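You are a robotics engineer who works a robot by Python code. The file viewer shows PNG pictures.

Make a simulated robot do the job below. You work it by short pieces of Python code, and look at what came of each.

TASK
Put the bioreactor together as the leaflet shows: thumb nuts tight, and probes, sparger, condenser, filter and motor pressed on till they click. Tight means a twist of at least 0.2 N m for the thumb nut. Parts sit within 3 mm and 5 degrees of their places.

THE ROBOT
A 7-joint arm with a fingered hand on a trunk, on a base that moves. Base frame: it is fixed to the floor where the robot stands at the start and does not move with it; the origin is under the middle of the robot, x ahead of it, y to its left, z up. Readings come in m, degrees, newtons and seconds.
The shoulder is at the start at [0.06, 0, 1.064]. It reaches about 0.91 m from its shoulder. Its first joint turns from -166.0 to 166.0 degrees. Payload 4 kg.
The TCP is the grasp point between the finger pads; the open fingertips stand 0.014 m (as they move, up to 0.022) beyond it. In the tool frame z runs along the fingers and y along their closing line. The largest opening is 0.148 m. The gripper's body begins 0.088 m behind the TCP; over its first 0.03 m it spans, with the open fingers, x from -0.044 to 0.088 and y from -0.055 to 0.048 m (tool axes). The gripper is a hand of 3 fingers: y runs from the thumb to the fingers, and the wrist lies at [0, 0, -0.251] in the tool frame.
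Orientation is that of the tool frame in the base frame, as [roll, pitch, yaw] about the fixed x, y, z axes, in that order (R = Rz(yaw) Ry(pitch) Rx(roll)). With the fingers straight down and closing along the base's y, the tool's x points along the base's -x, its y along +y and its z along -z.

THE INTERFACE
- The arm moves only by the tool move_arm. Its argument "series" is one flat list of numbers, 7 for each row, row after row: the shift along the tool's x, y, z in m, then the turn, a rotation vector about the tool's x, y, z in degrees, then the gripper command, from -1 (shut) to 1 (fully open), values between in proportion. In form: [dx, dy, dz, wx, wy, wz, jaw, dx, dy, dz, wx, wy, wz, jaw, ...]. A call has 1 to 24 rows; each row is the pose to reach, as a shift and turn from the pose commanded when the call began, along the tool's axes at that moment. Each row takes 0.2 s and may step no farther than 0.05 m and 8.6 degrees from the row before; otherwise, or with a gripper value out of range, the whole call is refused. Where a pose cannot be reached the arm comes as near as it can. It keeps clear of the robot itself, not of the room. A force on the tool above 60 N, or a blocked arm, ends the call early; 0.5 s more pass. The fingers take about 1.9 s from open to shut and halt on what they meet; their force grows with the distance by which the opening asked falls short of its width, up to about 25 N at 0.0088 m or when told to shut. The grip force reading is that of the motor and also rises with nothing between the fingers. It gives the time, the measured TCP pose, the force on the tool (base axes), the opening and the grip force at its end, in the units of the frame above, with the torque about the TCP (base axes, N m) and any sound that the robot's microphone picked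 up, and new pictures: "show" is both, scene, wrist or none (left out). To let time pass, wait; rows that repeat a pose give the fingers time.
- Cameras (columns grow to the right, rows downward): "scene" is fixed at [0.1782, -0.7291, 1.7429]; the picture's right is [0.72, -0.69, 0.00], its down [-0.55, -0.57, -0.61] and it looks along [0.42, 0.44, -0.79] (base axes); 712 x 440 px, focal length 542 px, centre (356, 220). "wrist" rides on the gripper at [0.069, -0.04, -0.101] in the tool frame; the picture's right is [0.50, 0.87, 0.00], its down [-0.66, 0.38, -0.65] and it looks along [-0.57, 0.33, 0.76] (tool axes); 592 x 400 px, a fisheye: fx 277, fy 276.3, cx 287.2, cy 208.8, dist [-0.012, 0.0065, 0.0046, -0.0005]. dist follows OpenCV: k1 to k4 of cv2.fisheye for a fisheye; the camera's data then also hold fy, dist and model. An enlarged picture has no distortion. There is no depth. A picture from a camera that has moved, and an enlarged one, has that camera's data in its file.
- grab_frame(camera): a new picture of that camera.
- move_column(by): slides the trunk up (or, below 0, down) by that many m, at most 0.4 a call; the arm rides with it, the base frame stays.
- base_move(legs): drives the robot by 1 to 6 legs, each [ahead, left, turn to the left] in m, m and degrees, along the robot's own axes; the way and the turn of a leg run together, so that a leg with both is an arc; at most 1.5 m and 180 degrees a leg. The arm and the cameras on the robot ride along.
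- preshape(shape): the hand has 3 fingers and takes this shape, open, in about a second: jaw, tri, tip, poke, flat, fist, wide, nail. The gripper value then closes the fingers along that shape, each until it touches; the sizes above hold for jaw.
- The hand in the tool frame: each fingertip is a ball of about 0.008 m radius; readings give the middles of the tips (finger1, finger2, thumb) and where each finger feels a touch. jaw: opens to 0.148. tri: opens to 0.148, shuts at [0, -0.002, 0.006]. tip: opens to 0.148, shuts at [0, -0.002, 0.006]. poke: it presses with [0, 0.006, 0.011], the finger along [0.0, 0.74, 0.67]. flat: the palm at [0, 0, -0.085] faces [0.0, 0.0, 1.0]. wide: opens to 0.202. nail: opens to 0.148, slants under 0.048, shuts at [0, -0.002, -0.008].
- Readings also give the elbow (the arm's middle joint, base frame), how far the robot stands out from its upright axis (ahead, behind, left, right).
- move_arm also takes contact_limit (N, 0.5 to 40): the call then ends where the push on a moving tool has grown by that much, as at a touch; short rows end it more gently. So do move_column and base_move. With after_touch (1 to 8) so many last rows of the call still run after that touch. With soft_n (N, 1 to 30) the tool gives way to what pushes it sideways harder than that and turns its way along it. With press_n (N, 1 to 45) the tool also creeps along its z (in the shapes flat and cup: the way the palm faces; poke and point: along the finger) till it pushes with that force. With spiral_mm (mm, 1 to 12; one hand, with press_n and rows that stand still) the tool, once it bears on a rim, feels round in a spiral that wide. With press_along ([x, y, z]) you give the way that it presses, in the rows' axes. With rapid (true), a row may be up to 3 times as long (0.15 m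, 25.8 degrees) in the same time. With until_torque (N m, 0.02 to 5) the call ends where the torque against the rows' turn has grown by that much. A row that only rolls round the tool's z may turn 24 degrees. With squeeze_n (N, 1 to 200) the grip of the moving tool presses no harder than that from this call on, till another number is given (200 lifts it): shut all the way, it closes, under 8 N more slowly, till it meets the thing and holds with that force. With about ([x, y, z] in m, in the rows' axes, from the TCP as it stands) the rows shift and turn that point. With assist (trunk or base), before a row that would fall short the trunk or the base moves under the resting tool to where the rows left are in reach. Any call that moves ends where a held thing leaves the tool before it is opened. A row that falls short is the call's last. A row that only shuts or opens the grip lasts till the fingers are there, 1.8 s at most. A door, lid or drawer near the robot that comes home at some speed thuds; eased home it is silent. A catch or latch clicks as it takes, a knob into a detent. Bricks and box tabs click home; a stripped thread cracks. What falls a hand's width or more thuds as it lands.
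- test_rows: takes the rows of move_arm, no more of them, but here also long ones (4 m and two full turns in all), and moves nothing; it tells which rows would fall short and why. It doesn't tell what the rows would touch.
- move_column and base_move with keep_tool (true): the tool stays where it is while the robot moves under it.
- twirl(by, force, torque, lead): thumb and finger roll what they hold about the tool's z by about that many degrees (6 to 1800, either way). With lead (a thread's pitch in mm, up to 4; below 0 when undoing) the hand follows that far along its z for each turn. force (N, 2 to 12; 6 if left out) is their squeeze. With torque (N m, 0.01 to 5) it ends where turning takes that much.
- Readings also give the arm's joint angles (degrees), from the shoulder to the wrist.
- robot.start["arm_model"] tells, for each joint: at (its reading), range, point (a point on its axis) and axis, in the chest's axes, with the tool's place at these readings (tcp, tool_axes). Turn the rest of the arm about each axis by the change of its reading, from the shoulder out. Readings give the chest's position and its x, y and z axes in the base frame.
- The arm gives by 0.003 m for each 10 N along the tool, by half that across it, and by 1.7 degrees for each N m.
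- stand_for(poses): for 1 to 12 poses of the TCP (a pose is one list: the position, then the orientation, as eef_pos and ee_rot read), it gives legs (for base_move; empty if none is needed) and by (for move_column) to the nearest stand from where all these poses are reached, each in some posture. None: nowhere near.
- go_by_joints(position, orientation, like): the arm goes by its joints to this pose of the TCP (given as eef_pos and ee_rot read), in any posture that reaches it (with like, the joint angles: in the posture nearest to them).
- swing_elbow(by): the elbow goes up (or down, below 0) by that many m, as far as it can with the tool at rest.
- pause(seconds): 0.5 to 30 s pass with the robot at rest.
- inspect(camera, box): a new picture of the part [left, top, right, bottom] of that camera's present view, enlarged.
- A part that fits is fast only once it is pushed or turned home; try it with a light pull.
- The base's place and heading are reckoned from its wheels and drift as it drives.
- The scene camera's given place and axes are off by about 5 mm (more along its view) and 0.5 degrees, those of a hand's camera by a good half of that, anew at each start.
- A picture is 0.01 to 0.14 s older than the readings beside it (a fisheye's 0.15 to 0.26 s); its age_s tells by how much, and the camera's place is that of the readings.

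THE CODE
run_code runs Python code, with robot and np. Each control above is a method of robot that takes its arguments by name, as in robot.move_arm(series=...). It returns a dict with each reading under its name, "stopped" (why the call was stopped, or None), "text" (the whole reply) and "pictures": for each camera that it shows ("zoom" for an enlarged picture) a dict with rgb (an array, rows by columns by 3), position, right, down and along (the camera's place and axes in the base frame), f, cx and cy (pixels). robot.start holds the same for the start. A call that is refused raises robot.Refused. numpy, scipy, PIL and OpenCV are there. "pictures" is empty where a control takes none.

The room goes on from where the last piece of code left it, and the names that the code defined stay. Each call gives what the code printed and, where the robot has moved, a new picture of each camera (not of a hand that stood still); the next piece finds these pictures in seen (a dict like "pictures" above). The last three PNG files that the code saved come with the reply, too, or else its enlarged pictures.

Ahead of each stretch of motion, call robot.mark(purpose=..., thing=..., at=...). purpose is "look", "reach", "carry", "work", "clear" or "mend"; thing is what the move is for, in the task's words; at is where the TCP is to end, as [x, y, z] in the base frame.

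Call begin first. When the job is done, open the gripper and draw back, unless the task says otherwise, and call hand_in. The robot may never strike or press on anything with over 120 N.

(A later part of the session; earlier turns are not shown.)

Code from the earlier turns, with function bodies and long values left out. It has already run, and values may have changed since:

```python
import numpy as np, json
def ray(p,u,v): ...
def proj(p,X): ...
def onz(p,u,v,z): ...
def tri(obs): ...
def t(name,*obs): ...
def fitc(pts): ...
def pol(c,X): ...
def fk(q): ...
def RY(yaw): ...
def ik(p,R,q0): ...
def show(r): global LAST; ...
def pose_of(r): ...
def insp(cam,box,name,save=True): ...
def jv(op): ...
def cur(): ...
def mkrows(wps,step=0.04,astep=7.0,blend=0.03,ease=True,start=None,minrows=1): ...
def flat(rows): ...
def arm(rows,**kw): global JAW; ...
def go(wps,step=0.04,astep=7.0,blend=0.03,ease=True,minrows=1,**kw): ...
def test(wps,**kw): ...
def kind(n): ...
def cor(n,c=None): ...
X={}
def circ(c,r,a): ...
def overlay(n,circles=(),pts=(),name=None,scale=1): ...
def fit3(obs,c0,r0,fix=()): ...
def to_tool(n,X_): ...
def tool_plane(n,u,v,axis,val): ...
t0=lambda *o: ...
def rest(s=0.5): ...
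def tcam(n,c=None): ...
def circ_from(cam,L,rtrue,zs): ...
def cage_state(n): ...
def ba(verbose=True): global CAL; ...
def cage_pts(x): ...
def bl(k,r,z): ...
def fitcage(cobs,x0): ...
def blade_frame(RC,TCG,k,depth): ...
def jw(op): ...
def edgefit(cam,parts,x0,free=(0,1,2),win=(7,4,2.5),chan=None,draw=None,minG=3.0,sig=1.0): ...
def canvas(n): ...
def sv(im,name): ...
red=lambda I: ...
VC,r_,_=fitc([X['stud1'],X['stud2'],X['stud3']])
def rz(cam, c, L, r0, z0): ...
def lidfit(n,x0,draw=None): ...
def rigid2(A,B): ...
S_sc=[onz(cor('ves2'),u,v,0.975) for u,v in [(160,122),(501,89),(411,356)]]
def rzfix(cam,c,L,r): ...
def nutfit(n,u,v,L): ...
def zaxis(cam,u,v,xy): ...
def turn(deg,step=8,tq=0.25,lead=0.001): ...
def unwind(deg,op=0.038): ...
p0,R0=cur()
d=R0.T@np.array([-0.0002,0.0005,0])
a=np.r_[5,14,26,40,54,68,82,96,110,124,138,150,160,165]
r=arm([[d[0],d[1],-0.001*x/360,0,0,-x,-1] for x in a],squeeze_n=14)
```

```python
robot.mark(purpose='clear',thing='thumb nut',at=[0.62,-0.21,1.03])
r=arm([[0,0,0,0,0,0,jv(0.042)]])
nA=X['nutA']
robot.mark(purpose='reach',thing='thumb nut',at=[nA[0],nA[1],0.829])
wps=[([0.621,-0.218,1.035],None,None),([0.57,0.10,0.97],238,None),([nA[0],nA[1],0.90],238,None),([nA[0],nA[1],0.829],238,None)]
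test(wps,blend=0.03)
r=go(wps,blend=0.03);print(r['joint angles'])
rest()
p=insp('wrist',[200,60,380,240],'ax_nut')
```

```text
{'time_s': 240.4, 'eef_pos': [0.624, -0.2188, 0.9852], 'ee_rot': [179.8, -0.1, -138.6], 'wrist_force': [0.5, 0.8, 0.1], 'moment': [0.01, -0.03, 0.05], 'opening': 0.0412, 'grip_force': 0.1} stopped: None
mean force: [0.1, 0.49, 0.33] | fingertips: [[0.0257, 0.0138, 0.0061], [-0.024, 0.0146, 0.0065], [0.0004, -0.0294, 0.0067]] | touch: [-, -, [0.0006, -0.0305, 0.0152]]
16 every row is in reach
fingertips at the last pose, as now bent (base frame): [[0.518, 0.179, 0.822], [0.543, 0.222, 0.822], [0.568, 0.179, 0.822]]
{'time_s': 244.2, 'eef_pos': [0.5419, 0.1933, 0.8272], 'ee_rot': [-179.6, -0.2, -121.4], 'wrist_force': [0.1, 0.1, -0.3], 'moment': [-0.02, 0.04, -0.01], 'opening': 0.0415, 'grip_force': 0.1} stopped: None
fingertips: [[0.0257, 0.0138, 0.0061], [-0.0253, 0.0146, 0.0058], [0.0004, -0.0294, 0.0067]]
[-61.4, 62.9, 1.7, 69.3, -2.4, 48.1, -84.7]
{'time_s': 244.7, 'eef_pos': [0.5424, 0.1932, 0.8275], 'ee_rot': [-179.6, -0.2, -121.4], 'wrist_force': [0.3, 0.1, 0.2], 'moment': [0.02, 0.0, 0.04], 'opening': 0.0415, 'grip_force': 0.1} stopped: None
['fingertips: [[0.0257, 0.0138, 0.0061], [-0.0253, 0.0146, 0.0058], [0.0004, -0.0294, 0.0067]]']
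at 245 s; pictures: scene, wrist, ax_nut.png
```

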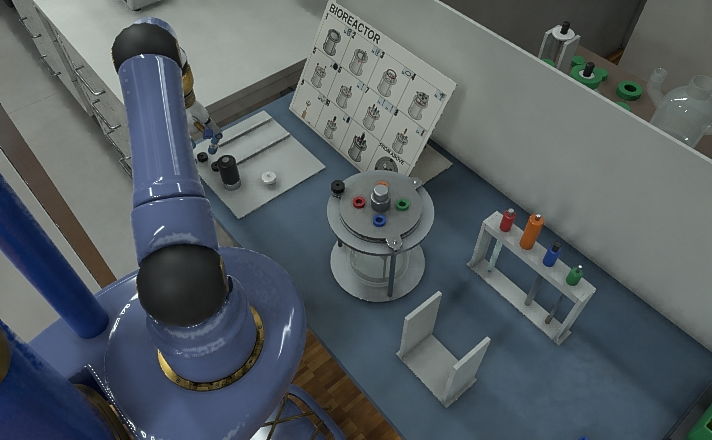

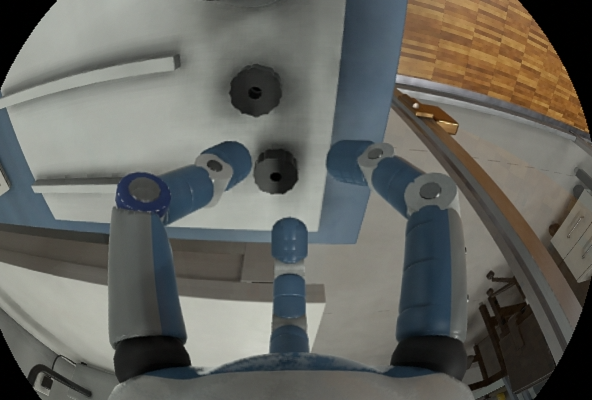

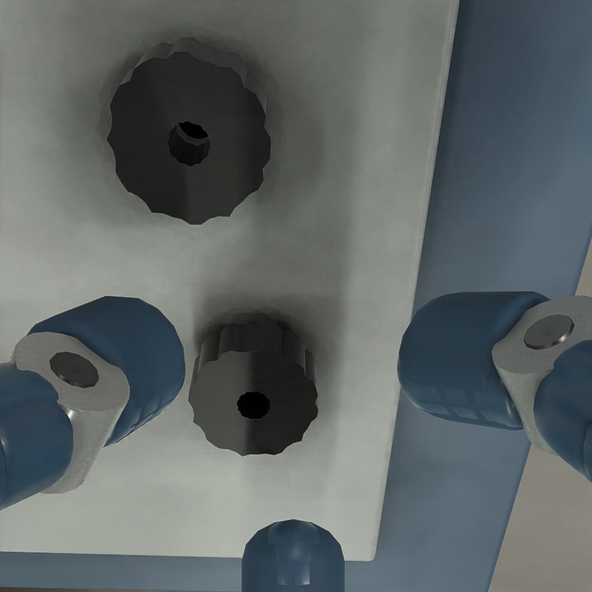

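```python
p=insp('scene',[320,160,440,260],'ax_s')
NT=nutfit('ax_nut',253,404,[(188,396),(319,397),(233,452),(273,454),(207,440),(302,440)]);print(NT,to_tool('ax_nut',X['nutA']))
NB=nutfit('ax_nut',189,143,[(106,128),(270,143),(195,224),(160,217),(229,216),(115,161)]);print(NB,to_tool('ax_nut',X['nutB']))
```

```text
[-0.0076 -0.0033  0.0282] [-0.009  -0.0034  0.0274]
[ 0.0299 -0.0354  0.0301] [ 0.029  -0.0354  0.0284]
at 245 s; pictures: ax_s.png
```

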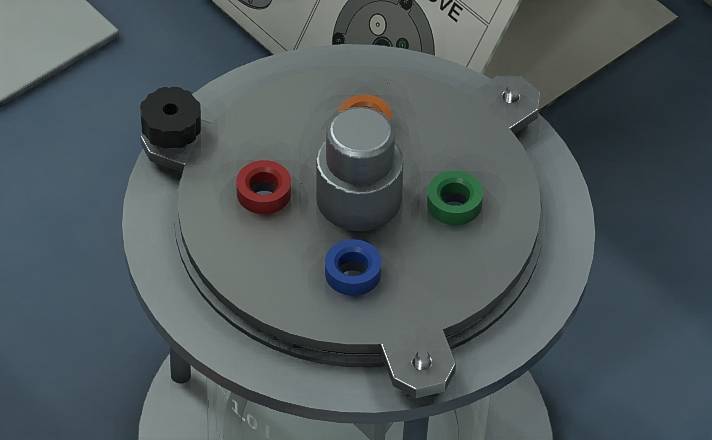

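```python
def pick_nut(NT):
    dx,dy,dz=NT[0]-0.0005,NT[1]+0.0003,NT[2]-0.0028
    arm([[dx*s,dy*s,dz*z,0,0,0,jv(o)] for s,z,o in ((0.7,0.2,0.044),(1,0.55,0.044),(1,0.88,0.040),(1,1,0.036))])
    arm([[0,0,0,0,0,0,-1]],squeeze_n=8)
robot.mark(purpose='reach',thing='thumb nut',at=[nA[0],nA[1],0.802])
pick_nut(np.array([-0.0078,-0.0033,0.028]))
robot.mark(purpose='carry',thing='thumb nut',at=[nA[0],nA[1],0.83])
r=arm([[0,0,z,0,0,0,-1] for z in (-0.006,-0.018,-0.035)])
p=insp('wrist',[200,70,380,250],'ay_nut')
```

```text
{'time_s': 246.0, 'eef_pos': [0.5501, 0.2008, 0.8043], 'ee_rot': [-179.6, -0.2, -121.4], 'wrist_force': [-0.2, 0.1, 0.2], 'moment': [0.02, 0.02, -0.01], 'opening': 0.0354, 'grip_force': 0.0} stopped: None
fingertips: [[0.0181, 0.01, 0.0043], [-0.0192, 0.0122, 0.0039], [-0.0002, -0.0234, 0.0057]]
{'time_s': 247.1, 'eef_pos': [0.55, 0.2007, 0.8043], 'ee_rot': [-179.6, -0.2, -121.4], 'wrist_force': [0.1, 0.3, -0.4], 'moment': [0.0, 0.0, -0.02], 'opening': 0.0213, 'grip_force': 5.7} stopped: None
mean force: [-0.1, 0.0, 0.17] | fingertips: [[0.0151, 0.0092, 0.006], [-0.016, 0.009, 0.0058], [0.0, -0.0193, 0.0061]] | touch: [[0.0095, 0.0057, 0.0056], [-0.0113, 0.0067, 0.0063], [0.0011, -0.013, 0.0056]]
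{'time_s': 248.2, 'eef_pos': [0.55, 0.1997, 0.8363], 'ee_rot': [-179.6, -0.2, -121.4], 'wrist_force': [-0.1, -1.5, -0.3], 'moment': [0.01, -0.02, 0.01], 'opening': 0.0215, 'grip_force': 5.6} stopped: None
fingertips: [[0.0151, 0.0092, 0.006], [-0.016, 0.009, 0.0058], [0.0003, -0.0178, 0.0063]] | touch: [[0.0099, 0.006, 0.0066], [-0.0111, 0.0072, 0.0063], [0.0009, -0.0125, 0.0057]]
at 248 s; pictures: scene, wrist, ay_nut.png
```

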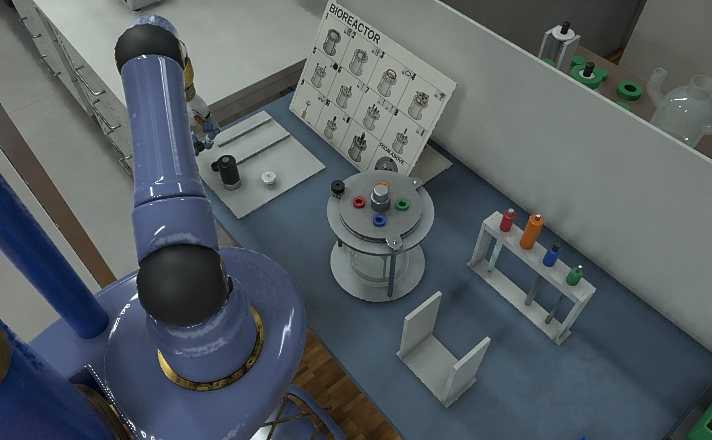

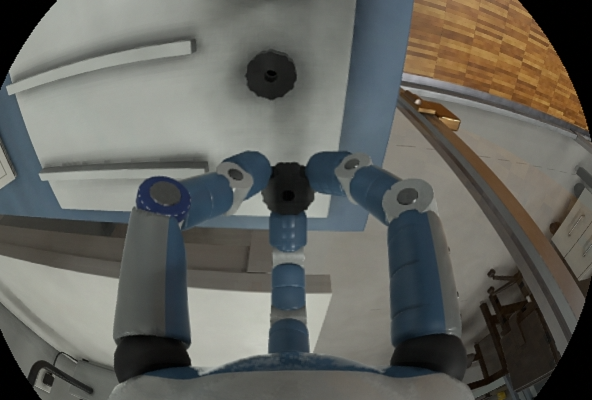

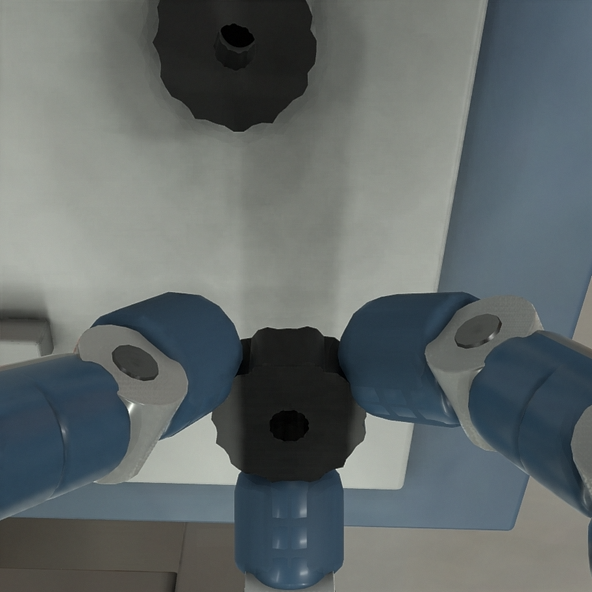

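```python
s=X['stud3'];tgt=np.array([s[0],s[1],1.015])
robot.mark(purpose='carry',thing='thumb nut',at=list(tgt))
r=go([([0.553,0.185,0.93],None,None),([0.585,-0.08,1.04],None,None),([s[0]-0.005,s[1]+0.01,1.04],None,None),(tgt,238,None)],blend=0.05);print(r['joint angles'])
rest()
p=insp('wrist',[200,70,380,250],'az_nut')
p=insp('wrist',[140,40,480,330],'az_big',0)
def flangefit(n,draw=True,x0=None):
    cam=tcam(n);im=canvas(n);c0=to_tool(n,np.r_[VC,0.957]) if x0 is None else x0
    fl=edgefit(cam,[(0.1,0,0,357)],c0,free=(0,1,2),draw=im,win=(6,3,2));print('flange',fl,'expected',c0)
    if draw: sv(im,'fit')
    return fl[0][:3]
fc=flangefit('az_big')
```

```text
{'time_s': 252.4, 'eef_pos': [0.6104, -0.3789, 1.0154], 'ee_rot': [179.8, -0.4, -122.0], 'wrist_force': [-0.6, 0.2, -0.4], 'moment': [0.04, -0.01, 0.01], 'opening': 0.021, 'grip_force': 7.8} stopped: None
fingertips: [[0.0151, 0.0092, 0.006], [-0.0153, 0.009, 0.0052], [0.0003, -0.0178, 0.0063]] | touch: [[0.0113, 0.0048, 0.0061], [-0.0108, 0.0071, 0.0045], [0.0012, -0.0135, 0.0057]]
[-8.4, 10.5, -19.7, 126.1, 4.7, 44.4, -162.4]
{'time_s': 252.9, 'eef_pos': [0.6104, -0.3784, 1.0157], 'ee_rot': [180.0, -0.5, -121.9], 'wrist_force': [0.1, -0.1, 0.9], 'moment': [0.03, 0.01, 0.05], 'opening': 0.021, 'grip_force': 8.1} stopped: None
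['fingertips: [[0.0151, 0.0092, 0.006], [-0.0153, 0.009, 0.0052], [0.0003, -0.0178, 0.0063]]', 'touch: [[0.0112, 0.0048, 0.0056], [-0.0108, 0.0073, 0.0057], [0.0008, -0.0131, 0.0058]]']
flange (array([-0.0857,  0.0042,  0.0584,  0.    ,  0.    ,  0.    ]), 0.27, 82) expected [-0.0871  0.0042  0.0579]
at 253 s; pictures: scene, wrist, az_nut.png, fit.png
```

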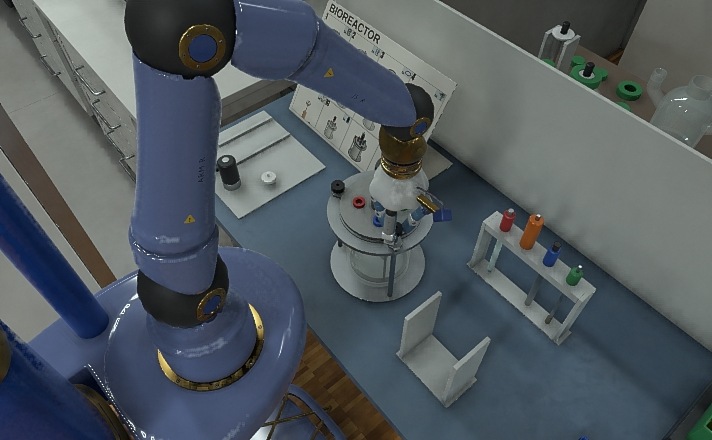

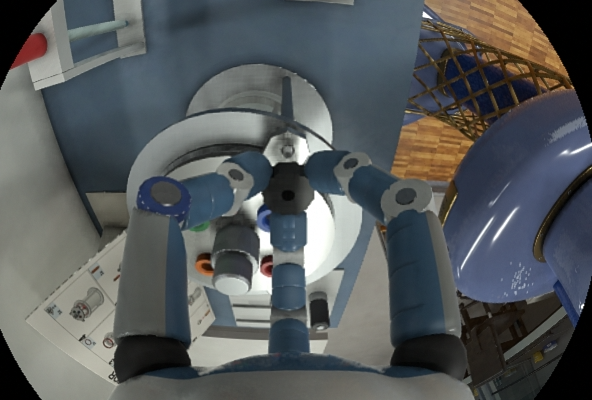

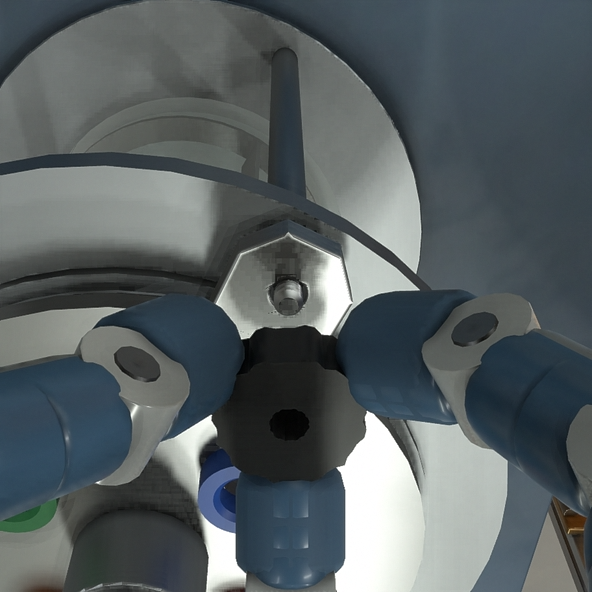

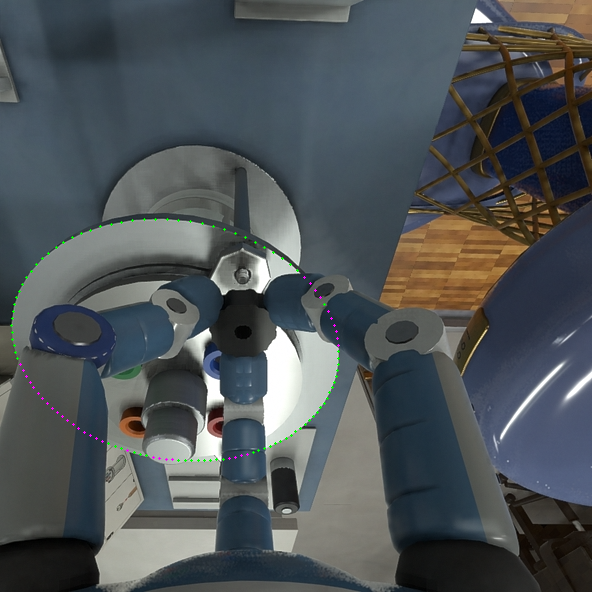

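```python
cam=tcam('az_nut')
NT=nutfit('az_nut',289,424,[(211,421),(366,422),(218,448),(358,448),(281,481),(318,479)]);print('nut',NT,onz(cam,289,424,0.0035))
for z in (0.0385,0.0395,0.0405): print(onz(cam,289,305,z))
print('by flange',fc[:2]+0.088*np.array([np.cos(np.radians(356.3)),np.sin(np.radians(356.3))]))
```

```text
nut [ 0.0008 -0.      0.0037] [ 0.001  -0.0001  0.0035]
[ 0.0033 -0.0014  0.0385]
[ 0.0028 -0.0011  0.0395]
[ 0.0023 -0.0008  0.0405]
by flange [ 0.0021 -0.0015]
at 253 s; pictures: none, as the robot has not moved
```

```python
robot.mark(purpose='carry',thing='thumb nut',at=[s[0],s[1],0.992])
r=arm([[0.0015,-0.0011,z,0,0,0,-1] for z in (0.005,0.010,0.014,0.017,0.019,0.020,0.021,0.022,0.023,0.024,0.025,0.026,0.027,0.028)],contact_limit=3)
rest()
p=insp('wrist',[200,70,380,250],'ba_nut')
p=insp('wrist',[140,40,480,330],'ba_big',0);fc=flangefit('ba_big',False)
print('stud by flange',fc[:2]+0.088*np.array([np.cos(np.radians(356.3)),np.sin(np.radians(356.3))]))
```

```text
{'time_s': 255.9, 'eef_pos': [0.6107, -0.3815, 0.9926], 'ee_rot': [-179.9, 0.1, -122.0], 'wrist_force': [-0.2, -0.1, 2.1], 'moment': [0.02, 0.01, -0.01], 'opening': 0.0209, 'grip_force': 8.5} stopped: stopped in row 12: the force on the tool changed by as much as was asked; the commanded pose now lies on the row's line, as far along as the tool got
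fingertips: [[0.0149, 0.0083, 0.0049], [-0.0155, 0.0074, 0.0048], [-0.0002, -0.018, 0.005]] | touch: [[0.0099, 0.005, 0.0052], [-0.0118, 0.0053, 0.0048], [0.0012, -0.0128, 0.0055]] | stopped in row 12: the force on the tool changed by as much as was asked; the commanded pose now lies on the row's line, as far along as the tool got
{'time_s': 256.4, 'eef_pos': [0.6108, -0.3816, 0.9928], 'ee_rot': [-179.9, 0.1, -122.0], 'wrist_force': [0.4, 0.3, 1.4], 'moment': [0.0, 0.02, 0.03], 'opening': 0.0206, 'grip_force': 6.5} stopped: None
['fingertips: [[0.0128, 0.0083, 0.0046], [-0.0163, 0.0077, 0.0053], [-0.0002, -0.018, 0.005]]', 'touch: [[0.0092, 0.0055, 0.0045], [-0.0124, 0.006, 0.0052], [0.0011, -0.013, 0.0048]]']
flange (array([-0.088 ,  0.0063,  0.0365,  0.    ,  0.    ,  0.    ]), 0.24, 70) expected [-0.0891  0.0065  0.0359]
stud by flange [-0.0002  0.0006]
at 256 s; pictures: scene, wrist, ba_nut.png
```

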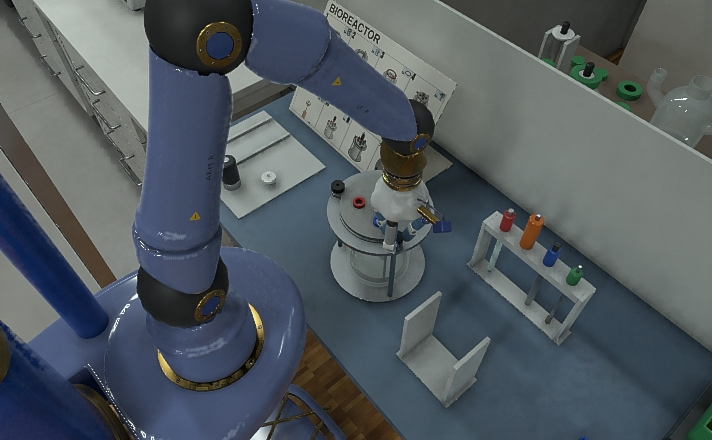

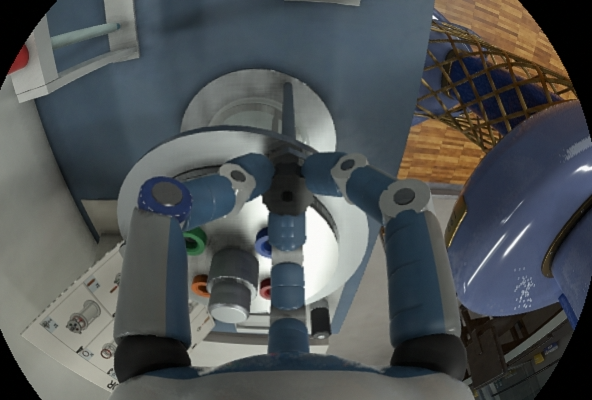

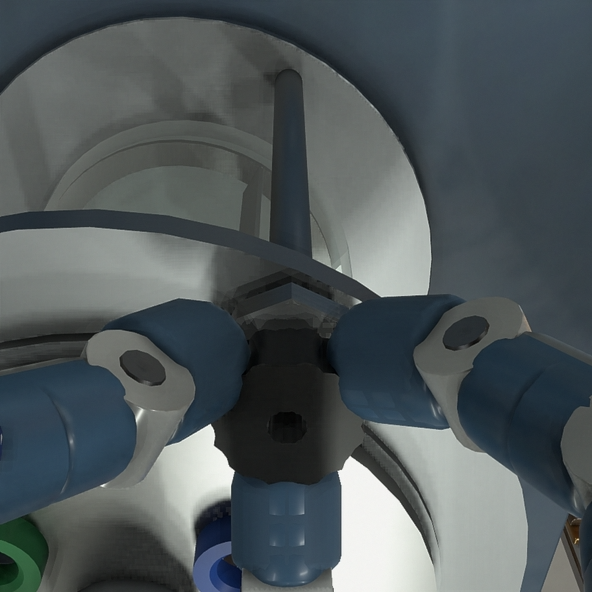

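```python
robot.mark(purpose='work',thing='thumb nut',at=[0.6108,-0.3812,0.989])
r=arm([[0,0,0,0,0,x,-1] for x in (4,12,20,28,36,44,52,60)],press_n=4,squeeze_n=12);print(r['joint angles'])
rest()
p=insp('wrist',[200,70,380,250],'bb_nut')
p=insp('wrist',[100,40,500,330],'bb_big',0);fc=flangefit('bb_big',False)
p=insp('scene',[360,205,430,265],'bb_s')
```

```text
{'time_s': 258.4, 'eef_pos': [0.6119, -0.3812, 0.9888], 'ee_rot': [179.8, 0.1, 177.8], 'wrist_force': [-1.8, 2.2, 3.8], 'moment': [0.0, 0.04, 0.05], 'opening': 0.0205, 'grip_force': 11.9} stopped: None
fingertips: [[0.0139, 0.0071, 0.0047], [-0.0135, 0.0074, 0.005], [-0.0006, -0.0164, 0.0051]] | touch: [[0.0115, 0.0069, 0.0052], [-0.011, 0.0076, 0.0062], [0.0011, -0.0122, 0.0048]]
[-14.7, 14.6, -27.6, 127.7, 10.6, 39.8, -108.3]
{'time_s': 258.9, 'eef_pos': [0.6119, -0.3812, 0.9888], 'ee_rot': [179.8, 0.1, 177.8], 'wrist_force': [-1.0, 0.4, 3.8], 'moment': [0.03, 0.04, 0.03], 'opening': 0.0205, 'grip_force': 11.3} stopped: None
['fingertips: [[0.0139, 0.0071, 0.0047], [-0.0135, 0.0074, 0.005], [-0.0006, -0.0164, 0.0051]]', 'touch: [[0.0111, 0.0055, 0.0051], [-0.0098, 0.0079, 0.0057], [0.0009, -0.0115, 0.0053]]']
flange (array([-0.0379,  0.0795,  0.0335,  0.    ,  0.    ,  0.    ]), 0.25, 83) expected [-0.0376  0.08    0.0321]
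at 259 s; pictures: scene, wrist, bb_nut.png, bb_s.png
```

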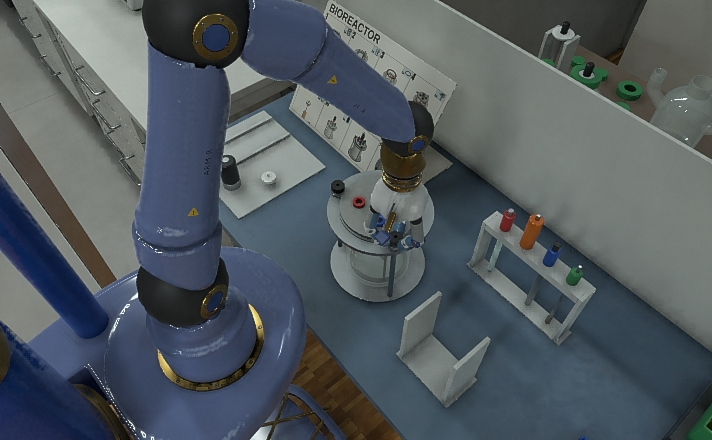

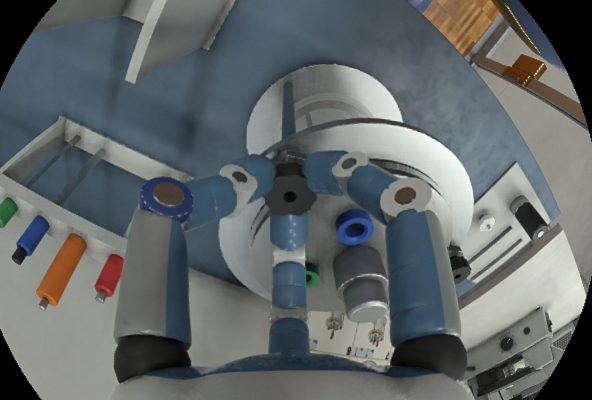

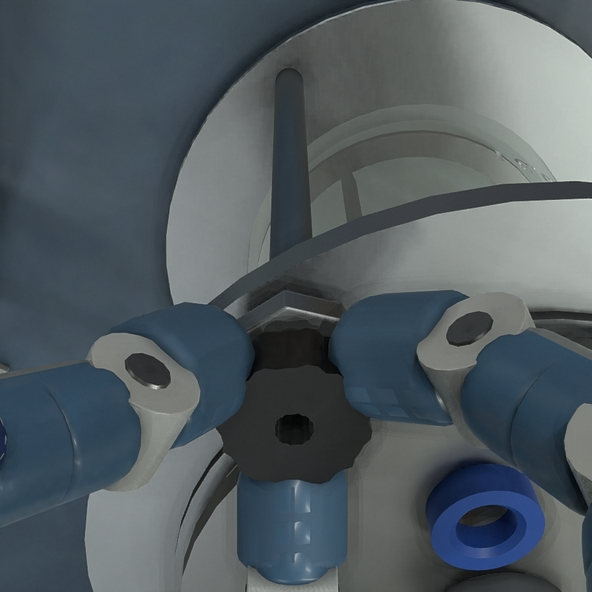

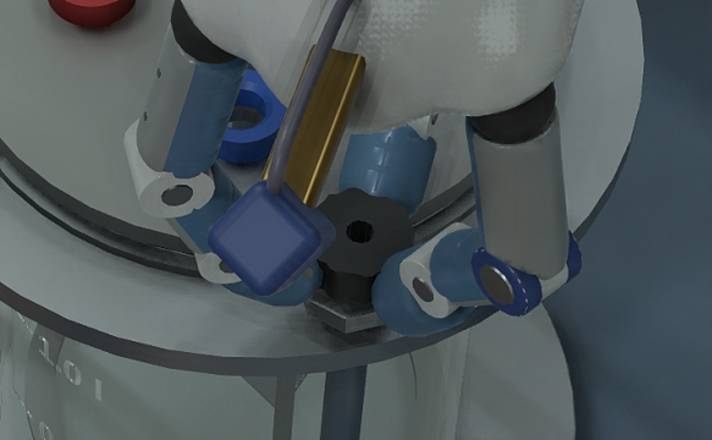

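```python
print('nut top',zaxis(cor('bb_s'),359,231,S_sc[2]))
def turn(deg,step=12,tq=0.15,lead=0.001,z0=0,**kw):
    n=int(np.ceil(deg/step));a=np.linspace(0,deg,n+1)[1:]
    r=arm([[0,0,z0+lead*x/360,0,0,x,-1] for x in a],until_torque=tq,**kw);print(r['joint angles']);return r
robot.mark(purpose='work',thing='thumb nut',at=[0.6115,-0.3812,0.988])
r=turn(276,z0=-0.0008)
rest()
p=insp('scene',[320,160,440,260],'bc_s')
```

```text
nut top (np.float64(0.9883), 0.1)
{'time_s': 264.0, 'eef_pos': [0.6122, -0.3816, 0.9885], 'ee_rot': [179.9, -0.1, -98.0], 'wrist_force': [-1.0, 3.4, 0.2], 'moment': [-0.02, 0.02, -0.01], 'opening': 0.0204, 'grip_force': 11.5} stopped: None
fingertips: [[0.0135, 0.0095, 0.0051], [-0.0145, 0.0088, 0.0048], [0.0004, -0.0149, 0.0054]] | touch: [[0.0103, 0.0072, 0.0045], [-0.0105, 0.0078, 0.0048], [0.0015, -0.0114, 0.0048]]
[-54.9, 47.6, -84.6, 127.5, 56.1, 62.3, 126.3]
{'time_s': 264.5, 'eef_pos': [0.6122, -0.3816, 0.9885], 'ee_rot': [-180.0, -0.1, -98.3], 'wrist_force': [-1.8, 3.3, 0.0], 'moment': [0.03, 0.03, 0.03], 'opening': 0.0205, 'grip_force': 12.1} stopped: None
['fingertips: [[0.0135, 0.0095, 0.0051], [-0.0145, 0.0088, 0.0048], [0.0004, -0.0149, 0.0054]]', 'touch: [[0.0098, 0.0067, 0.005], [-0.0112, 0.008, 0.0051], [0.0009, -0.0118, 0.0047]]']
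at 264 s; pictures: scene, wrist, bc_s.png
```

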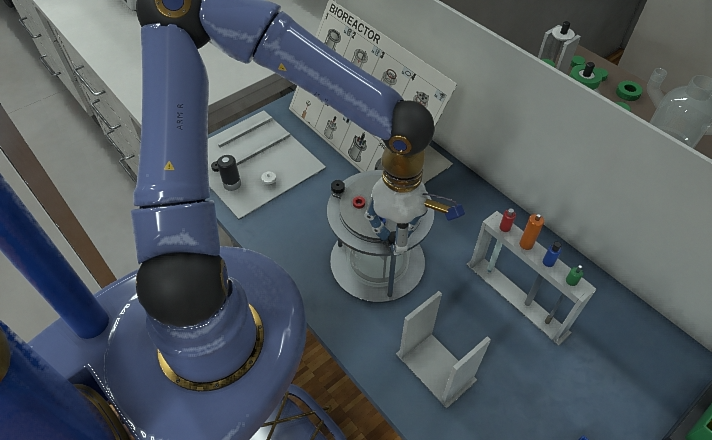

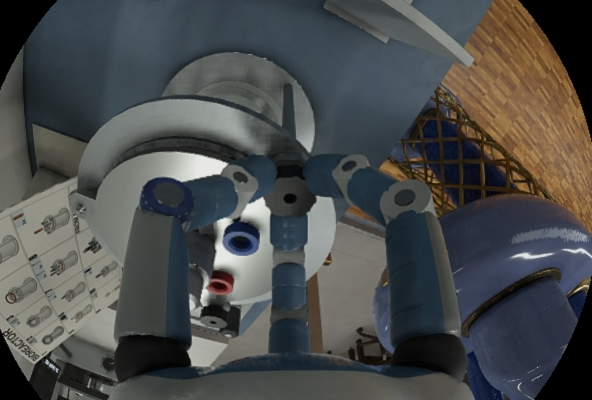

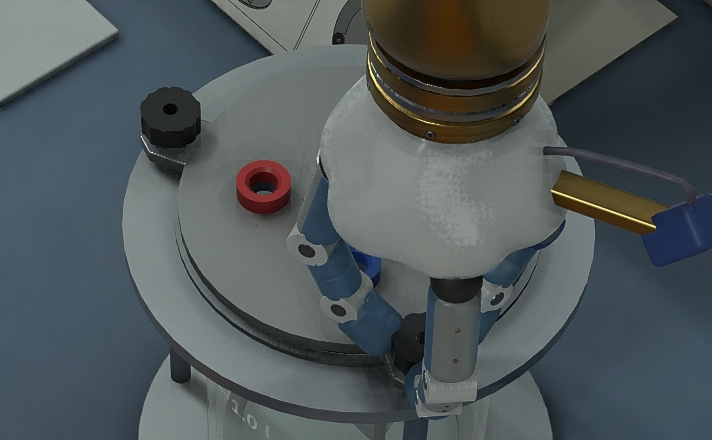

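```python
def unwind(deg,op=0.038,dw=(0,0,0)):
    p0,R0=cur();d=list(R0.T@np.array(dw,float))
    n=int(np.ceil(deg/23))+1;w=np.ones(n);w[0]=0.5;w[-1]=0.5;a=np.cumsum(w)/w.sum()*deg
    r=arm([[0,0,0,0,0,0,jv(op)]]+[d+[0,0,-x,jv(op)] for x in a]+[d+[0,0,-deg,-1]]);print(r['joint angles']);return r
for k in range(2):
    unwind(300,dw=(-0.0004,0.0007,0) if k==0 else (0,0,0))
    r=turn(300,step=17)
    if r['stopped']: break
rest()
p=insp('scene',[320,160,440,260],'bd_s')
p=insp('wrist',[100,40,500,330],'bd_big',0);fc=flangefit('bd_big',False)
p=insp('wrist',[200,70,380,250],'bd_nut')
```

```text
{'time_s': 270.2, 'eef_pos': [0.6107, -0.3813, 0.9882], 'ee_rot': [-179.7, -0.2, -157.8], 'wrist_force': [0.2, -0.8, 0.2], 'moment': [0.0, 0.03, 0.02], 'opening': 0.0194, 'grip_force': 8.0} stopped: None
fingertips: [[0.0162, 0.0089, 0.0059], [-0.0153, 0.0093, 0.0056], [0.0006, -0.0187, 0.0056]] | touch: [[0.0104, 0.0076, 0.0062], [-0.0102, 0.0059, 0.0063], [-0.0014, -0.0116, 0.0066]]
[-8.6, 14.0, -20.7, 127.7, 7.5, 39.3, -129.4]
{'time_s': 274.5, 'eef_pos': [0.6107, -0.3814, 0.9879], 'ee_rot': [-180.0, 0.2, -98.3], 'wrist_force': [0.4, -1.1, 0.4], 'moment': [0.0, 0.02, 0.05], 'opening': 0.0189, 'grip_force': 8.6} stopped: None
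fingertips: [[0.0154, 0.0088, 0.006], [-0.0163, 0.0083, 0.0061], [-0.0003, -0.0166, 0.0061]] | touch: [[0.0094, 0.0079, 0.0061], [-0.0109, 0.0056, 0.0051], [-0.001, -0.0128, 0.0057]]
[-54.7, 46.9, -84.0, 127.7, 55.9, 61.5, 126.5]
{'time_s': 280.1, 'eef_pos': [0.6112, -0.3821, 0.9875], 'ee_rot': [-179.9, -0.1, -157.9], 'wrist_force': [0.5, 0.0, -0.4], 'moment': [0.01, -0.01, -0.01], 'opening': 0.0208, 'grip_force': 11.4} stopped: None
fingertips: [[0.0158, 0.0102, 0.0045], [-0.0151, 0.0087, 0.0056], [-0.0003, -0.0166, 0.0061]] | touch: [[0.0113, 0.0063, 0.0045], [-0.0121, 0.0065, 0.0057], [-0.0002, -0.0124, 0.0059]]
[-8.3, 14.3, -20.5, 127.8, 7.9, 39.1, -129.8]
{'time_s': 284.2, 'eef_pos': [0.6112, -0.3804, 0.9877], 'ee_rot': [-179.9, 0.0, -98.0], 'wrist_force': [-0.8, 0.6, -0.4], 'moment': [0.0, 0.0, 0.03], 'opening': 0.0204, 'grip_force': 8.3} stopped: None
fingertips: [[0.0142, 0.0093, 0.0058], [-0.013, 0.0079, 0.005], [-0.0001, -0.0164, 0.0053]] | touch: [[0.0108, 0.0062, 0.0047], [-0.011, 0.0058, 0.0055], [-0.0005, -0.0118, 0.0056]]
[-54.8, 46.6, -83.6, 128.0, 55.9, 60.8, 126.4]
{'time_s': 284.7, 'eef_pos': [0.611, -0.3805, 0.9878], 'ee_rot': [-179.9, 0.0, -97.7], 'wrist_force': [-0.9, 0.4, 0.2], 'moment': [0.01, -0.01, 0.02], 'opening': 0.0204, 'grip_force': 8.1} stopped: None
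['fingertips: [[0.0142, 0.0093, 0.0058], [-0.0144, 0.0091, 0.0053], [-0.0001, -0.0164, 0.0053]]', 'touch: [[0.0114, 0.0061, 0.0057], [-0.0112, 0.0062, 0.0048], [-0.0001, -0.0117, 0.0047]]']
flange (array([-0.0819, -0.0308,  0.0304,  0.    ,  0.    ,  0.    ]), 0.22, 75) expected [-0.0828 -0.0307  0.0309]
at 285 s; pictures: scene, wrist, bd_s.png, bd_nut.png
```

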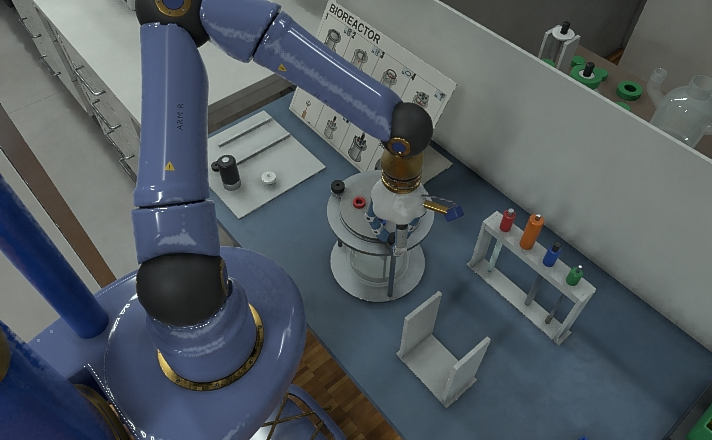

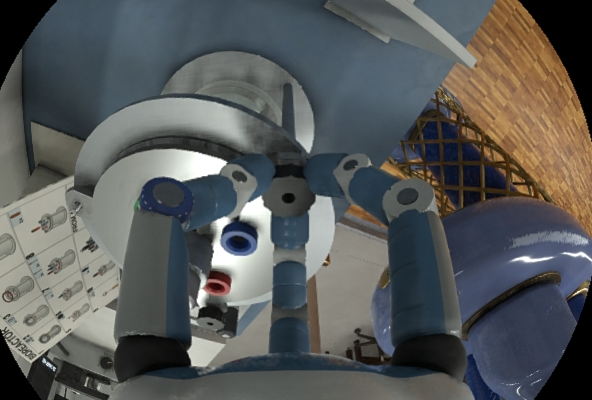

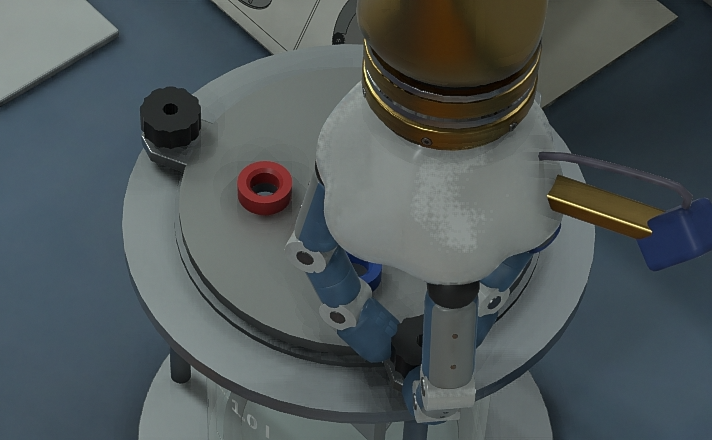

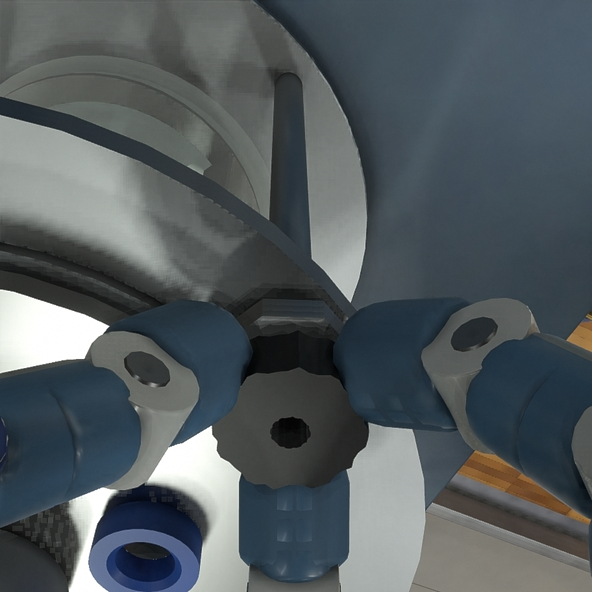

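```python
for k in range(2):
    unwind(300)
    r=turn(300,step=12.5,tq=0.15,squeeze_n=15)
    if r['stopped']: break
rest()
p=insp('scene',[320,160,440,260],'be_s')
```

```text
{'time_s': 291.3, 'eef_pos': [0.6116, -0.3809, 0.9873], 'ee_rot': [179.9, 0.1, -158.0], 'wrist_force': [0.0, 0.3, 0.1], 'moment': [-0.04, 0.0, 0.02], 'opening': 0.0222, 'grip_force': 11.9} stopped: None
fingertips: [[0.0144, 0.0093, 0.0062], [-0.015, 0.0087, 0.0046], [0.0004, -0.0181, 0.0051]] | touch: [[0.0114, 0.0065, 0.0059], [-0.0096, 0.007, 0.0051], [0.0015, -0.0125, 0.005]]
[-8.7, 14.4, -21.1, 127.9, 8.4, 38.9, -130.3]
{'time_s': 296.5, 'eef_pos': [0.6119, -0.3815, 0.9868], 'ee_rot': [-180.0, -0.2, -98.1], 'wrist_force': [1.6, 3.7, 0.1], 'moment': [0.01, 0.02, 0.02], 'opening': 0.0189, 'grip_force': 14.9} stopped: None
fingertips: [[0.0133, 0.007, 0.0052], [-0.0119, 0.0038, 0.004], [0.0006, -0.0138, 0.0048]] | touch: [[0.0109, 0.0058, 0.0047], [-0.0111, 0.0044, 0.004], [0.001, -0.0125, 0.0039]]
[-55.1, 47.0, -84.0, 127.9, 56.0, 61.3, 126.6]
{'time_s': 302.0, 'eef_pos': [0.6124, -0.382, 0.9864], 'ee_rot': [180.0, 0.1, -158.1], 'wrist_force': [0.7, 0.1, -0.2], 'moment': [0.05, -0.03, -0.01], 'opening': 0.0202, 'grip_force': 11.8} stopped: None
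fingertips: [[0.0179, 0.0091, 0.0057], [-0.0151, 0.0074, 0.0056], [0.0, -0.0188, 0.0057]] | touch: [[0.0121, 0.0084, 0.0059], [-0.0111, 0.0055, 0.0085], [-0.0001, -0.0124, 0.0066]]
[-7.5, 14.2, -19.6, 127.8, 7.7, 39.0, -129.3]
{'time_s': 307.5, 'eef_pos': [0.6108, -0.3815, 0.9856], 'ee_rot': [179.9, 0.0, -98.2], 'wrist_force': [0.0, -4.8, 0.3], 'moment': [0.01, 0.01, 0.06], 'opening': 0.017, 'grip_force': 15.5} stopped: None
fingertips: [[0.0119, 0.0053, 0.0042], [-0.013, 0.0067, 0.0046], [0.0, -0.0135, 0.0034]] | touch: [[0.0094, 0.0051, 0.0041], [-0.0114, 0.0057, 0.005], [0.0, -0.0125, 0.0034]]
[-54.4, 46.8, -83.3, 127.8, 55.8, 60.9, 126.6]
{'time_s': 308.1, 'eef_pos': [0.6107, -0.3815, 0.9856], 'ee_rot': [179.9, 0.0, -98.2], 'wrist_force': [0.3, -5.1, 0.1], 'moment': [-0.02, -0.01, 0.09], 'opening': 0.017, 'grip_force': 15.2} stopped: None
['fingertips: [[0.0119, 0.0053, 0.0042], [-0.013, 0.0067, 0.0046], [0.0, -0.0135, 0.0034]]', 'touch: [[0.0097, 0.0057, 0.0036], [-0.0119, 0.0052, 0.0046], [-0.0001, -0.0119, 0.004]]']
at 308 s; pictures: scene, wrist, be_s.png
```

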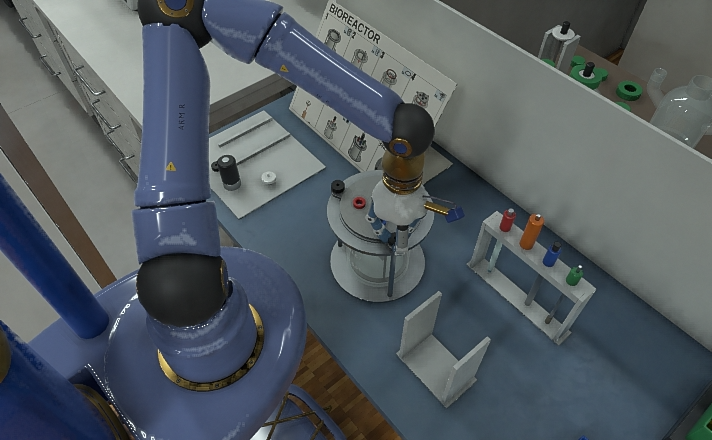

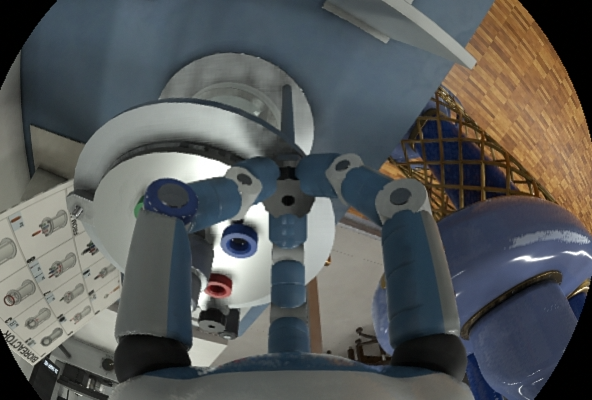

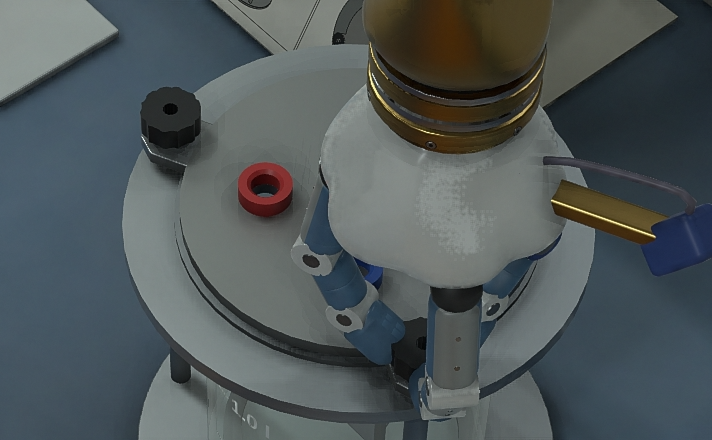

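```python
unwind(300,dw=(0.0002,-0.0005,0.0012))
r=arm([[0,0,0,0,0,x,-1] for x in np.arange(1,25)*6.0],until_torque=0.27,squeeze_n=15);print(r['joint angles'])
rest()
p=insp('scene',[320,160,440,260],'bf_s')
```

```text
{'time_s': 315.3, 'eef_pos': [0.6105, -0.3816, 0.9857], 'ee_rot': [-179.9, -0.3, -157.8], 'wrist_force': [-1.2, -0.5, -1.1], 'moment': [0.05, 0.02, -0.03], 'opening': 0.0222, 'grip_force': 15.3} stopped: None
fingertips: [[0.0155, 0.0087, 0.0043], [-0.0167, 0.0089, 0.0042], [-0.0003, -0.0156, 0.0053]] | touch: [[0.011, 0.0056, 0.005], [-0.0126, 0.007, 0.0052], [-0.0004, -0.0107, 0.0049]]
[-7.4, 14.4, -19.6, 127.8, 7.3, 39.0, -129.4]
{'time_s': 320.6, 'eef_pos': [0.608, -0.3794, 0.9853], 'ee_rot': [-179.8, -0.3, 117.7], 'wrist_force': [-2.7, 1.3, 0.3], 'moment': [-0.03, 0.0, 0.24], 'opening': 0.0216, 'grip_force': 15.1} stopped: stopped in row 15: the torque grew by the amount asked; the commanded pose is now the measured one
fingertips: [[0.014, 0.0053, 0.005], [-0.0175, 0.0108, 0.0053], [0.0, -0.0146, 0.0053]] | touch: [[0.0093, 0.006, 0.0042], [-0.0136, 0.0082, 0.0051], [-0.0013, -0.0101, 0.0052]] | stopped in row 15: the torque grew by the amount asked; the commanded pose is now the measured one
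[-23.7, 16.5, -37.7, 128.1, 15.8, 40.1, -52.9]
{'time_s': 321.1, 'eef_pos': [0.608, -0.3794, 0.9853], 'ee_rot': [-179.7, -0.3, 117.6], 'wrist_force': [-2.3, 1.5, 0.8], 'moment': [-0.02, -0.03, 0.27], 'opening': 0.0217, 'grip_force': 14.8} stopped: None
['fingertips: [[0.014, 0.0053, 0.005], [-0.0175, 0.0108, 0.0053], [0.0, -0.0146, 0.0053]]', 'touch: [[0.0091, 0.0061, 0.0051], [-0.0133, 0.0084, 0.0052], [-0.0011, -0.0095, 0.0046]]']
at 321 s; pictures: scene, wrist, bf_s.png
```

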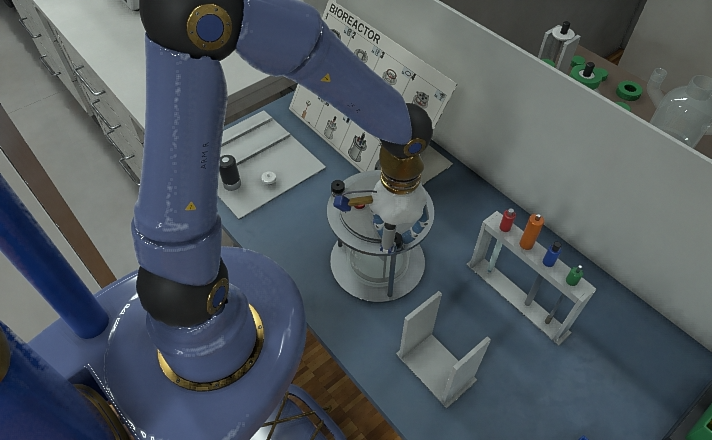

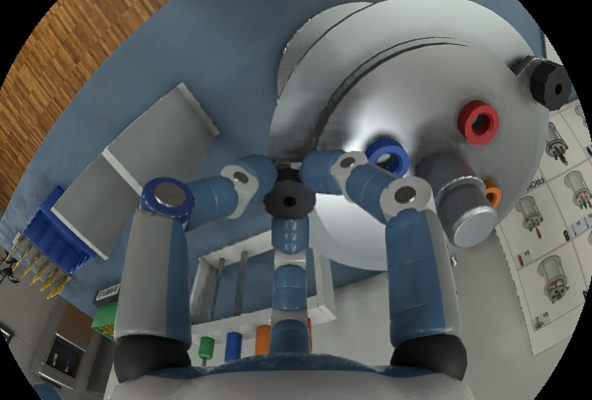

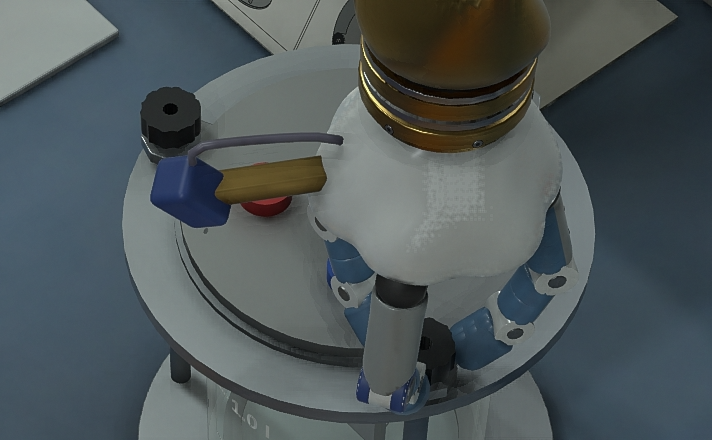

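```python
robot.mark(purpose='clear',thing='thumb nut',at=[0.608,-0.375,1.04])
r=arm([[0,0,-0.001,0,0,0,jv(0.042)]])
nB=X['nutB']
robot.mark(purpose='reach',thing='thumb nut',at=[nB[0],nB[1],0.829])
wps=[([0.608,-0.377,1.045],None,None),([0.585,-0.12,1.04],118,None),([nB[0],nB[1],0.95],118,None),([nB[0],nB[1],0.832],118,None)]
r=go(wps,blend=0.035);print(r['joint angles'])
rest()
p=insp('wrist',[200,60,380,240],'bg_nut')
p=insp('scene',[320,160,440,260],'bg_s')
p=insp('wrist',[30,30,290,290],'bg_motor')
```

```text
{'time_s': 322.5, 'eef_pos': [0.6106, -0.3809, 0.9857], 'ee_rot': [-179.8, -0.3, 117.2], 'wrist_force': [-0.3, 0.2, 0.3], 'moment': [0.0, -0.01, -0.01], 'opening': 0.0436, 'grip_force': 0.1} stopped: None
fingertips: [[0.0261, 0.0144, 0.0053], [-0.025, 0.0138, 0.0056], [-0.0004, -0.0273, 0.0061]]
{'time_s': 327.0, 'eef_pos': [0.5573, 0.1498, 0.8322], 'ee_rot': [179.8, 0.1, 117.6], 'wrist_force': [-0.6, -0.6, 0.5], 'moment': [-0.01, 0.0, -0.01], 'opening': 0.0437, 'grip_force': 0.0} stopped: None
fingertips: [[0.0261, 0.0144, 0.0053], [-0.025, 0.0138, 0.0056], [-0.0006, -0.0293, 0.006]]
[-65.1, 58.4, -10.3, 79.7, 12.8, 42.9, 22.7]
{'time_s': 327.5, 'eef_pos': [0.5572, 0.1497, 0.8324], 'ee_rot': [179.7, 0.0, 117.6], 'wrist_force': [0.3, 0.9, -0.1], 'moment': [0.01, -0.05, 0.01], 'opening': 0.0437, 'grip_force': 0.1} stopped: None
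['fingertips: [[0.0261, 0.0144, 0.0053], [-0.025, 0.0138, 0.0056], [-0.0006, -0.0293, 0.006]]']
at 327 s; pictures: scene, wrist, bg_nut.png, bg_s.png, bg_motor.png
```

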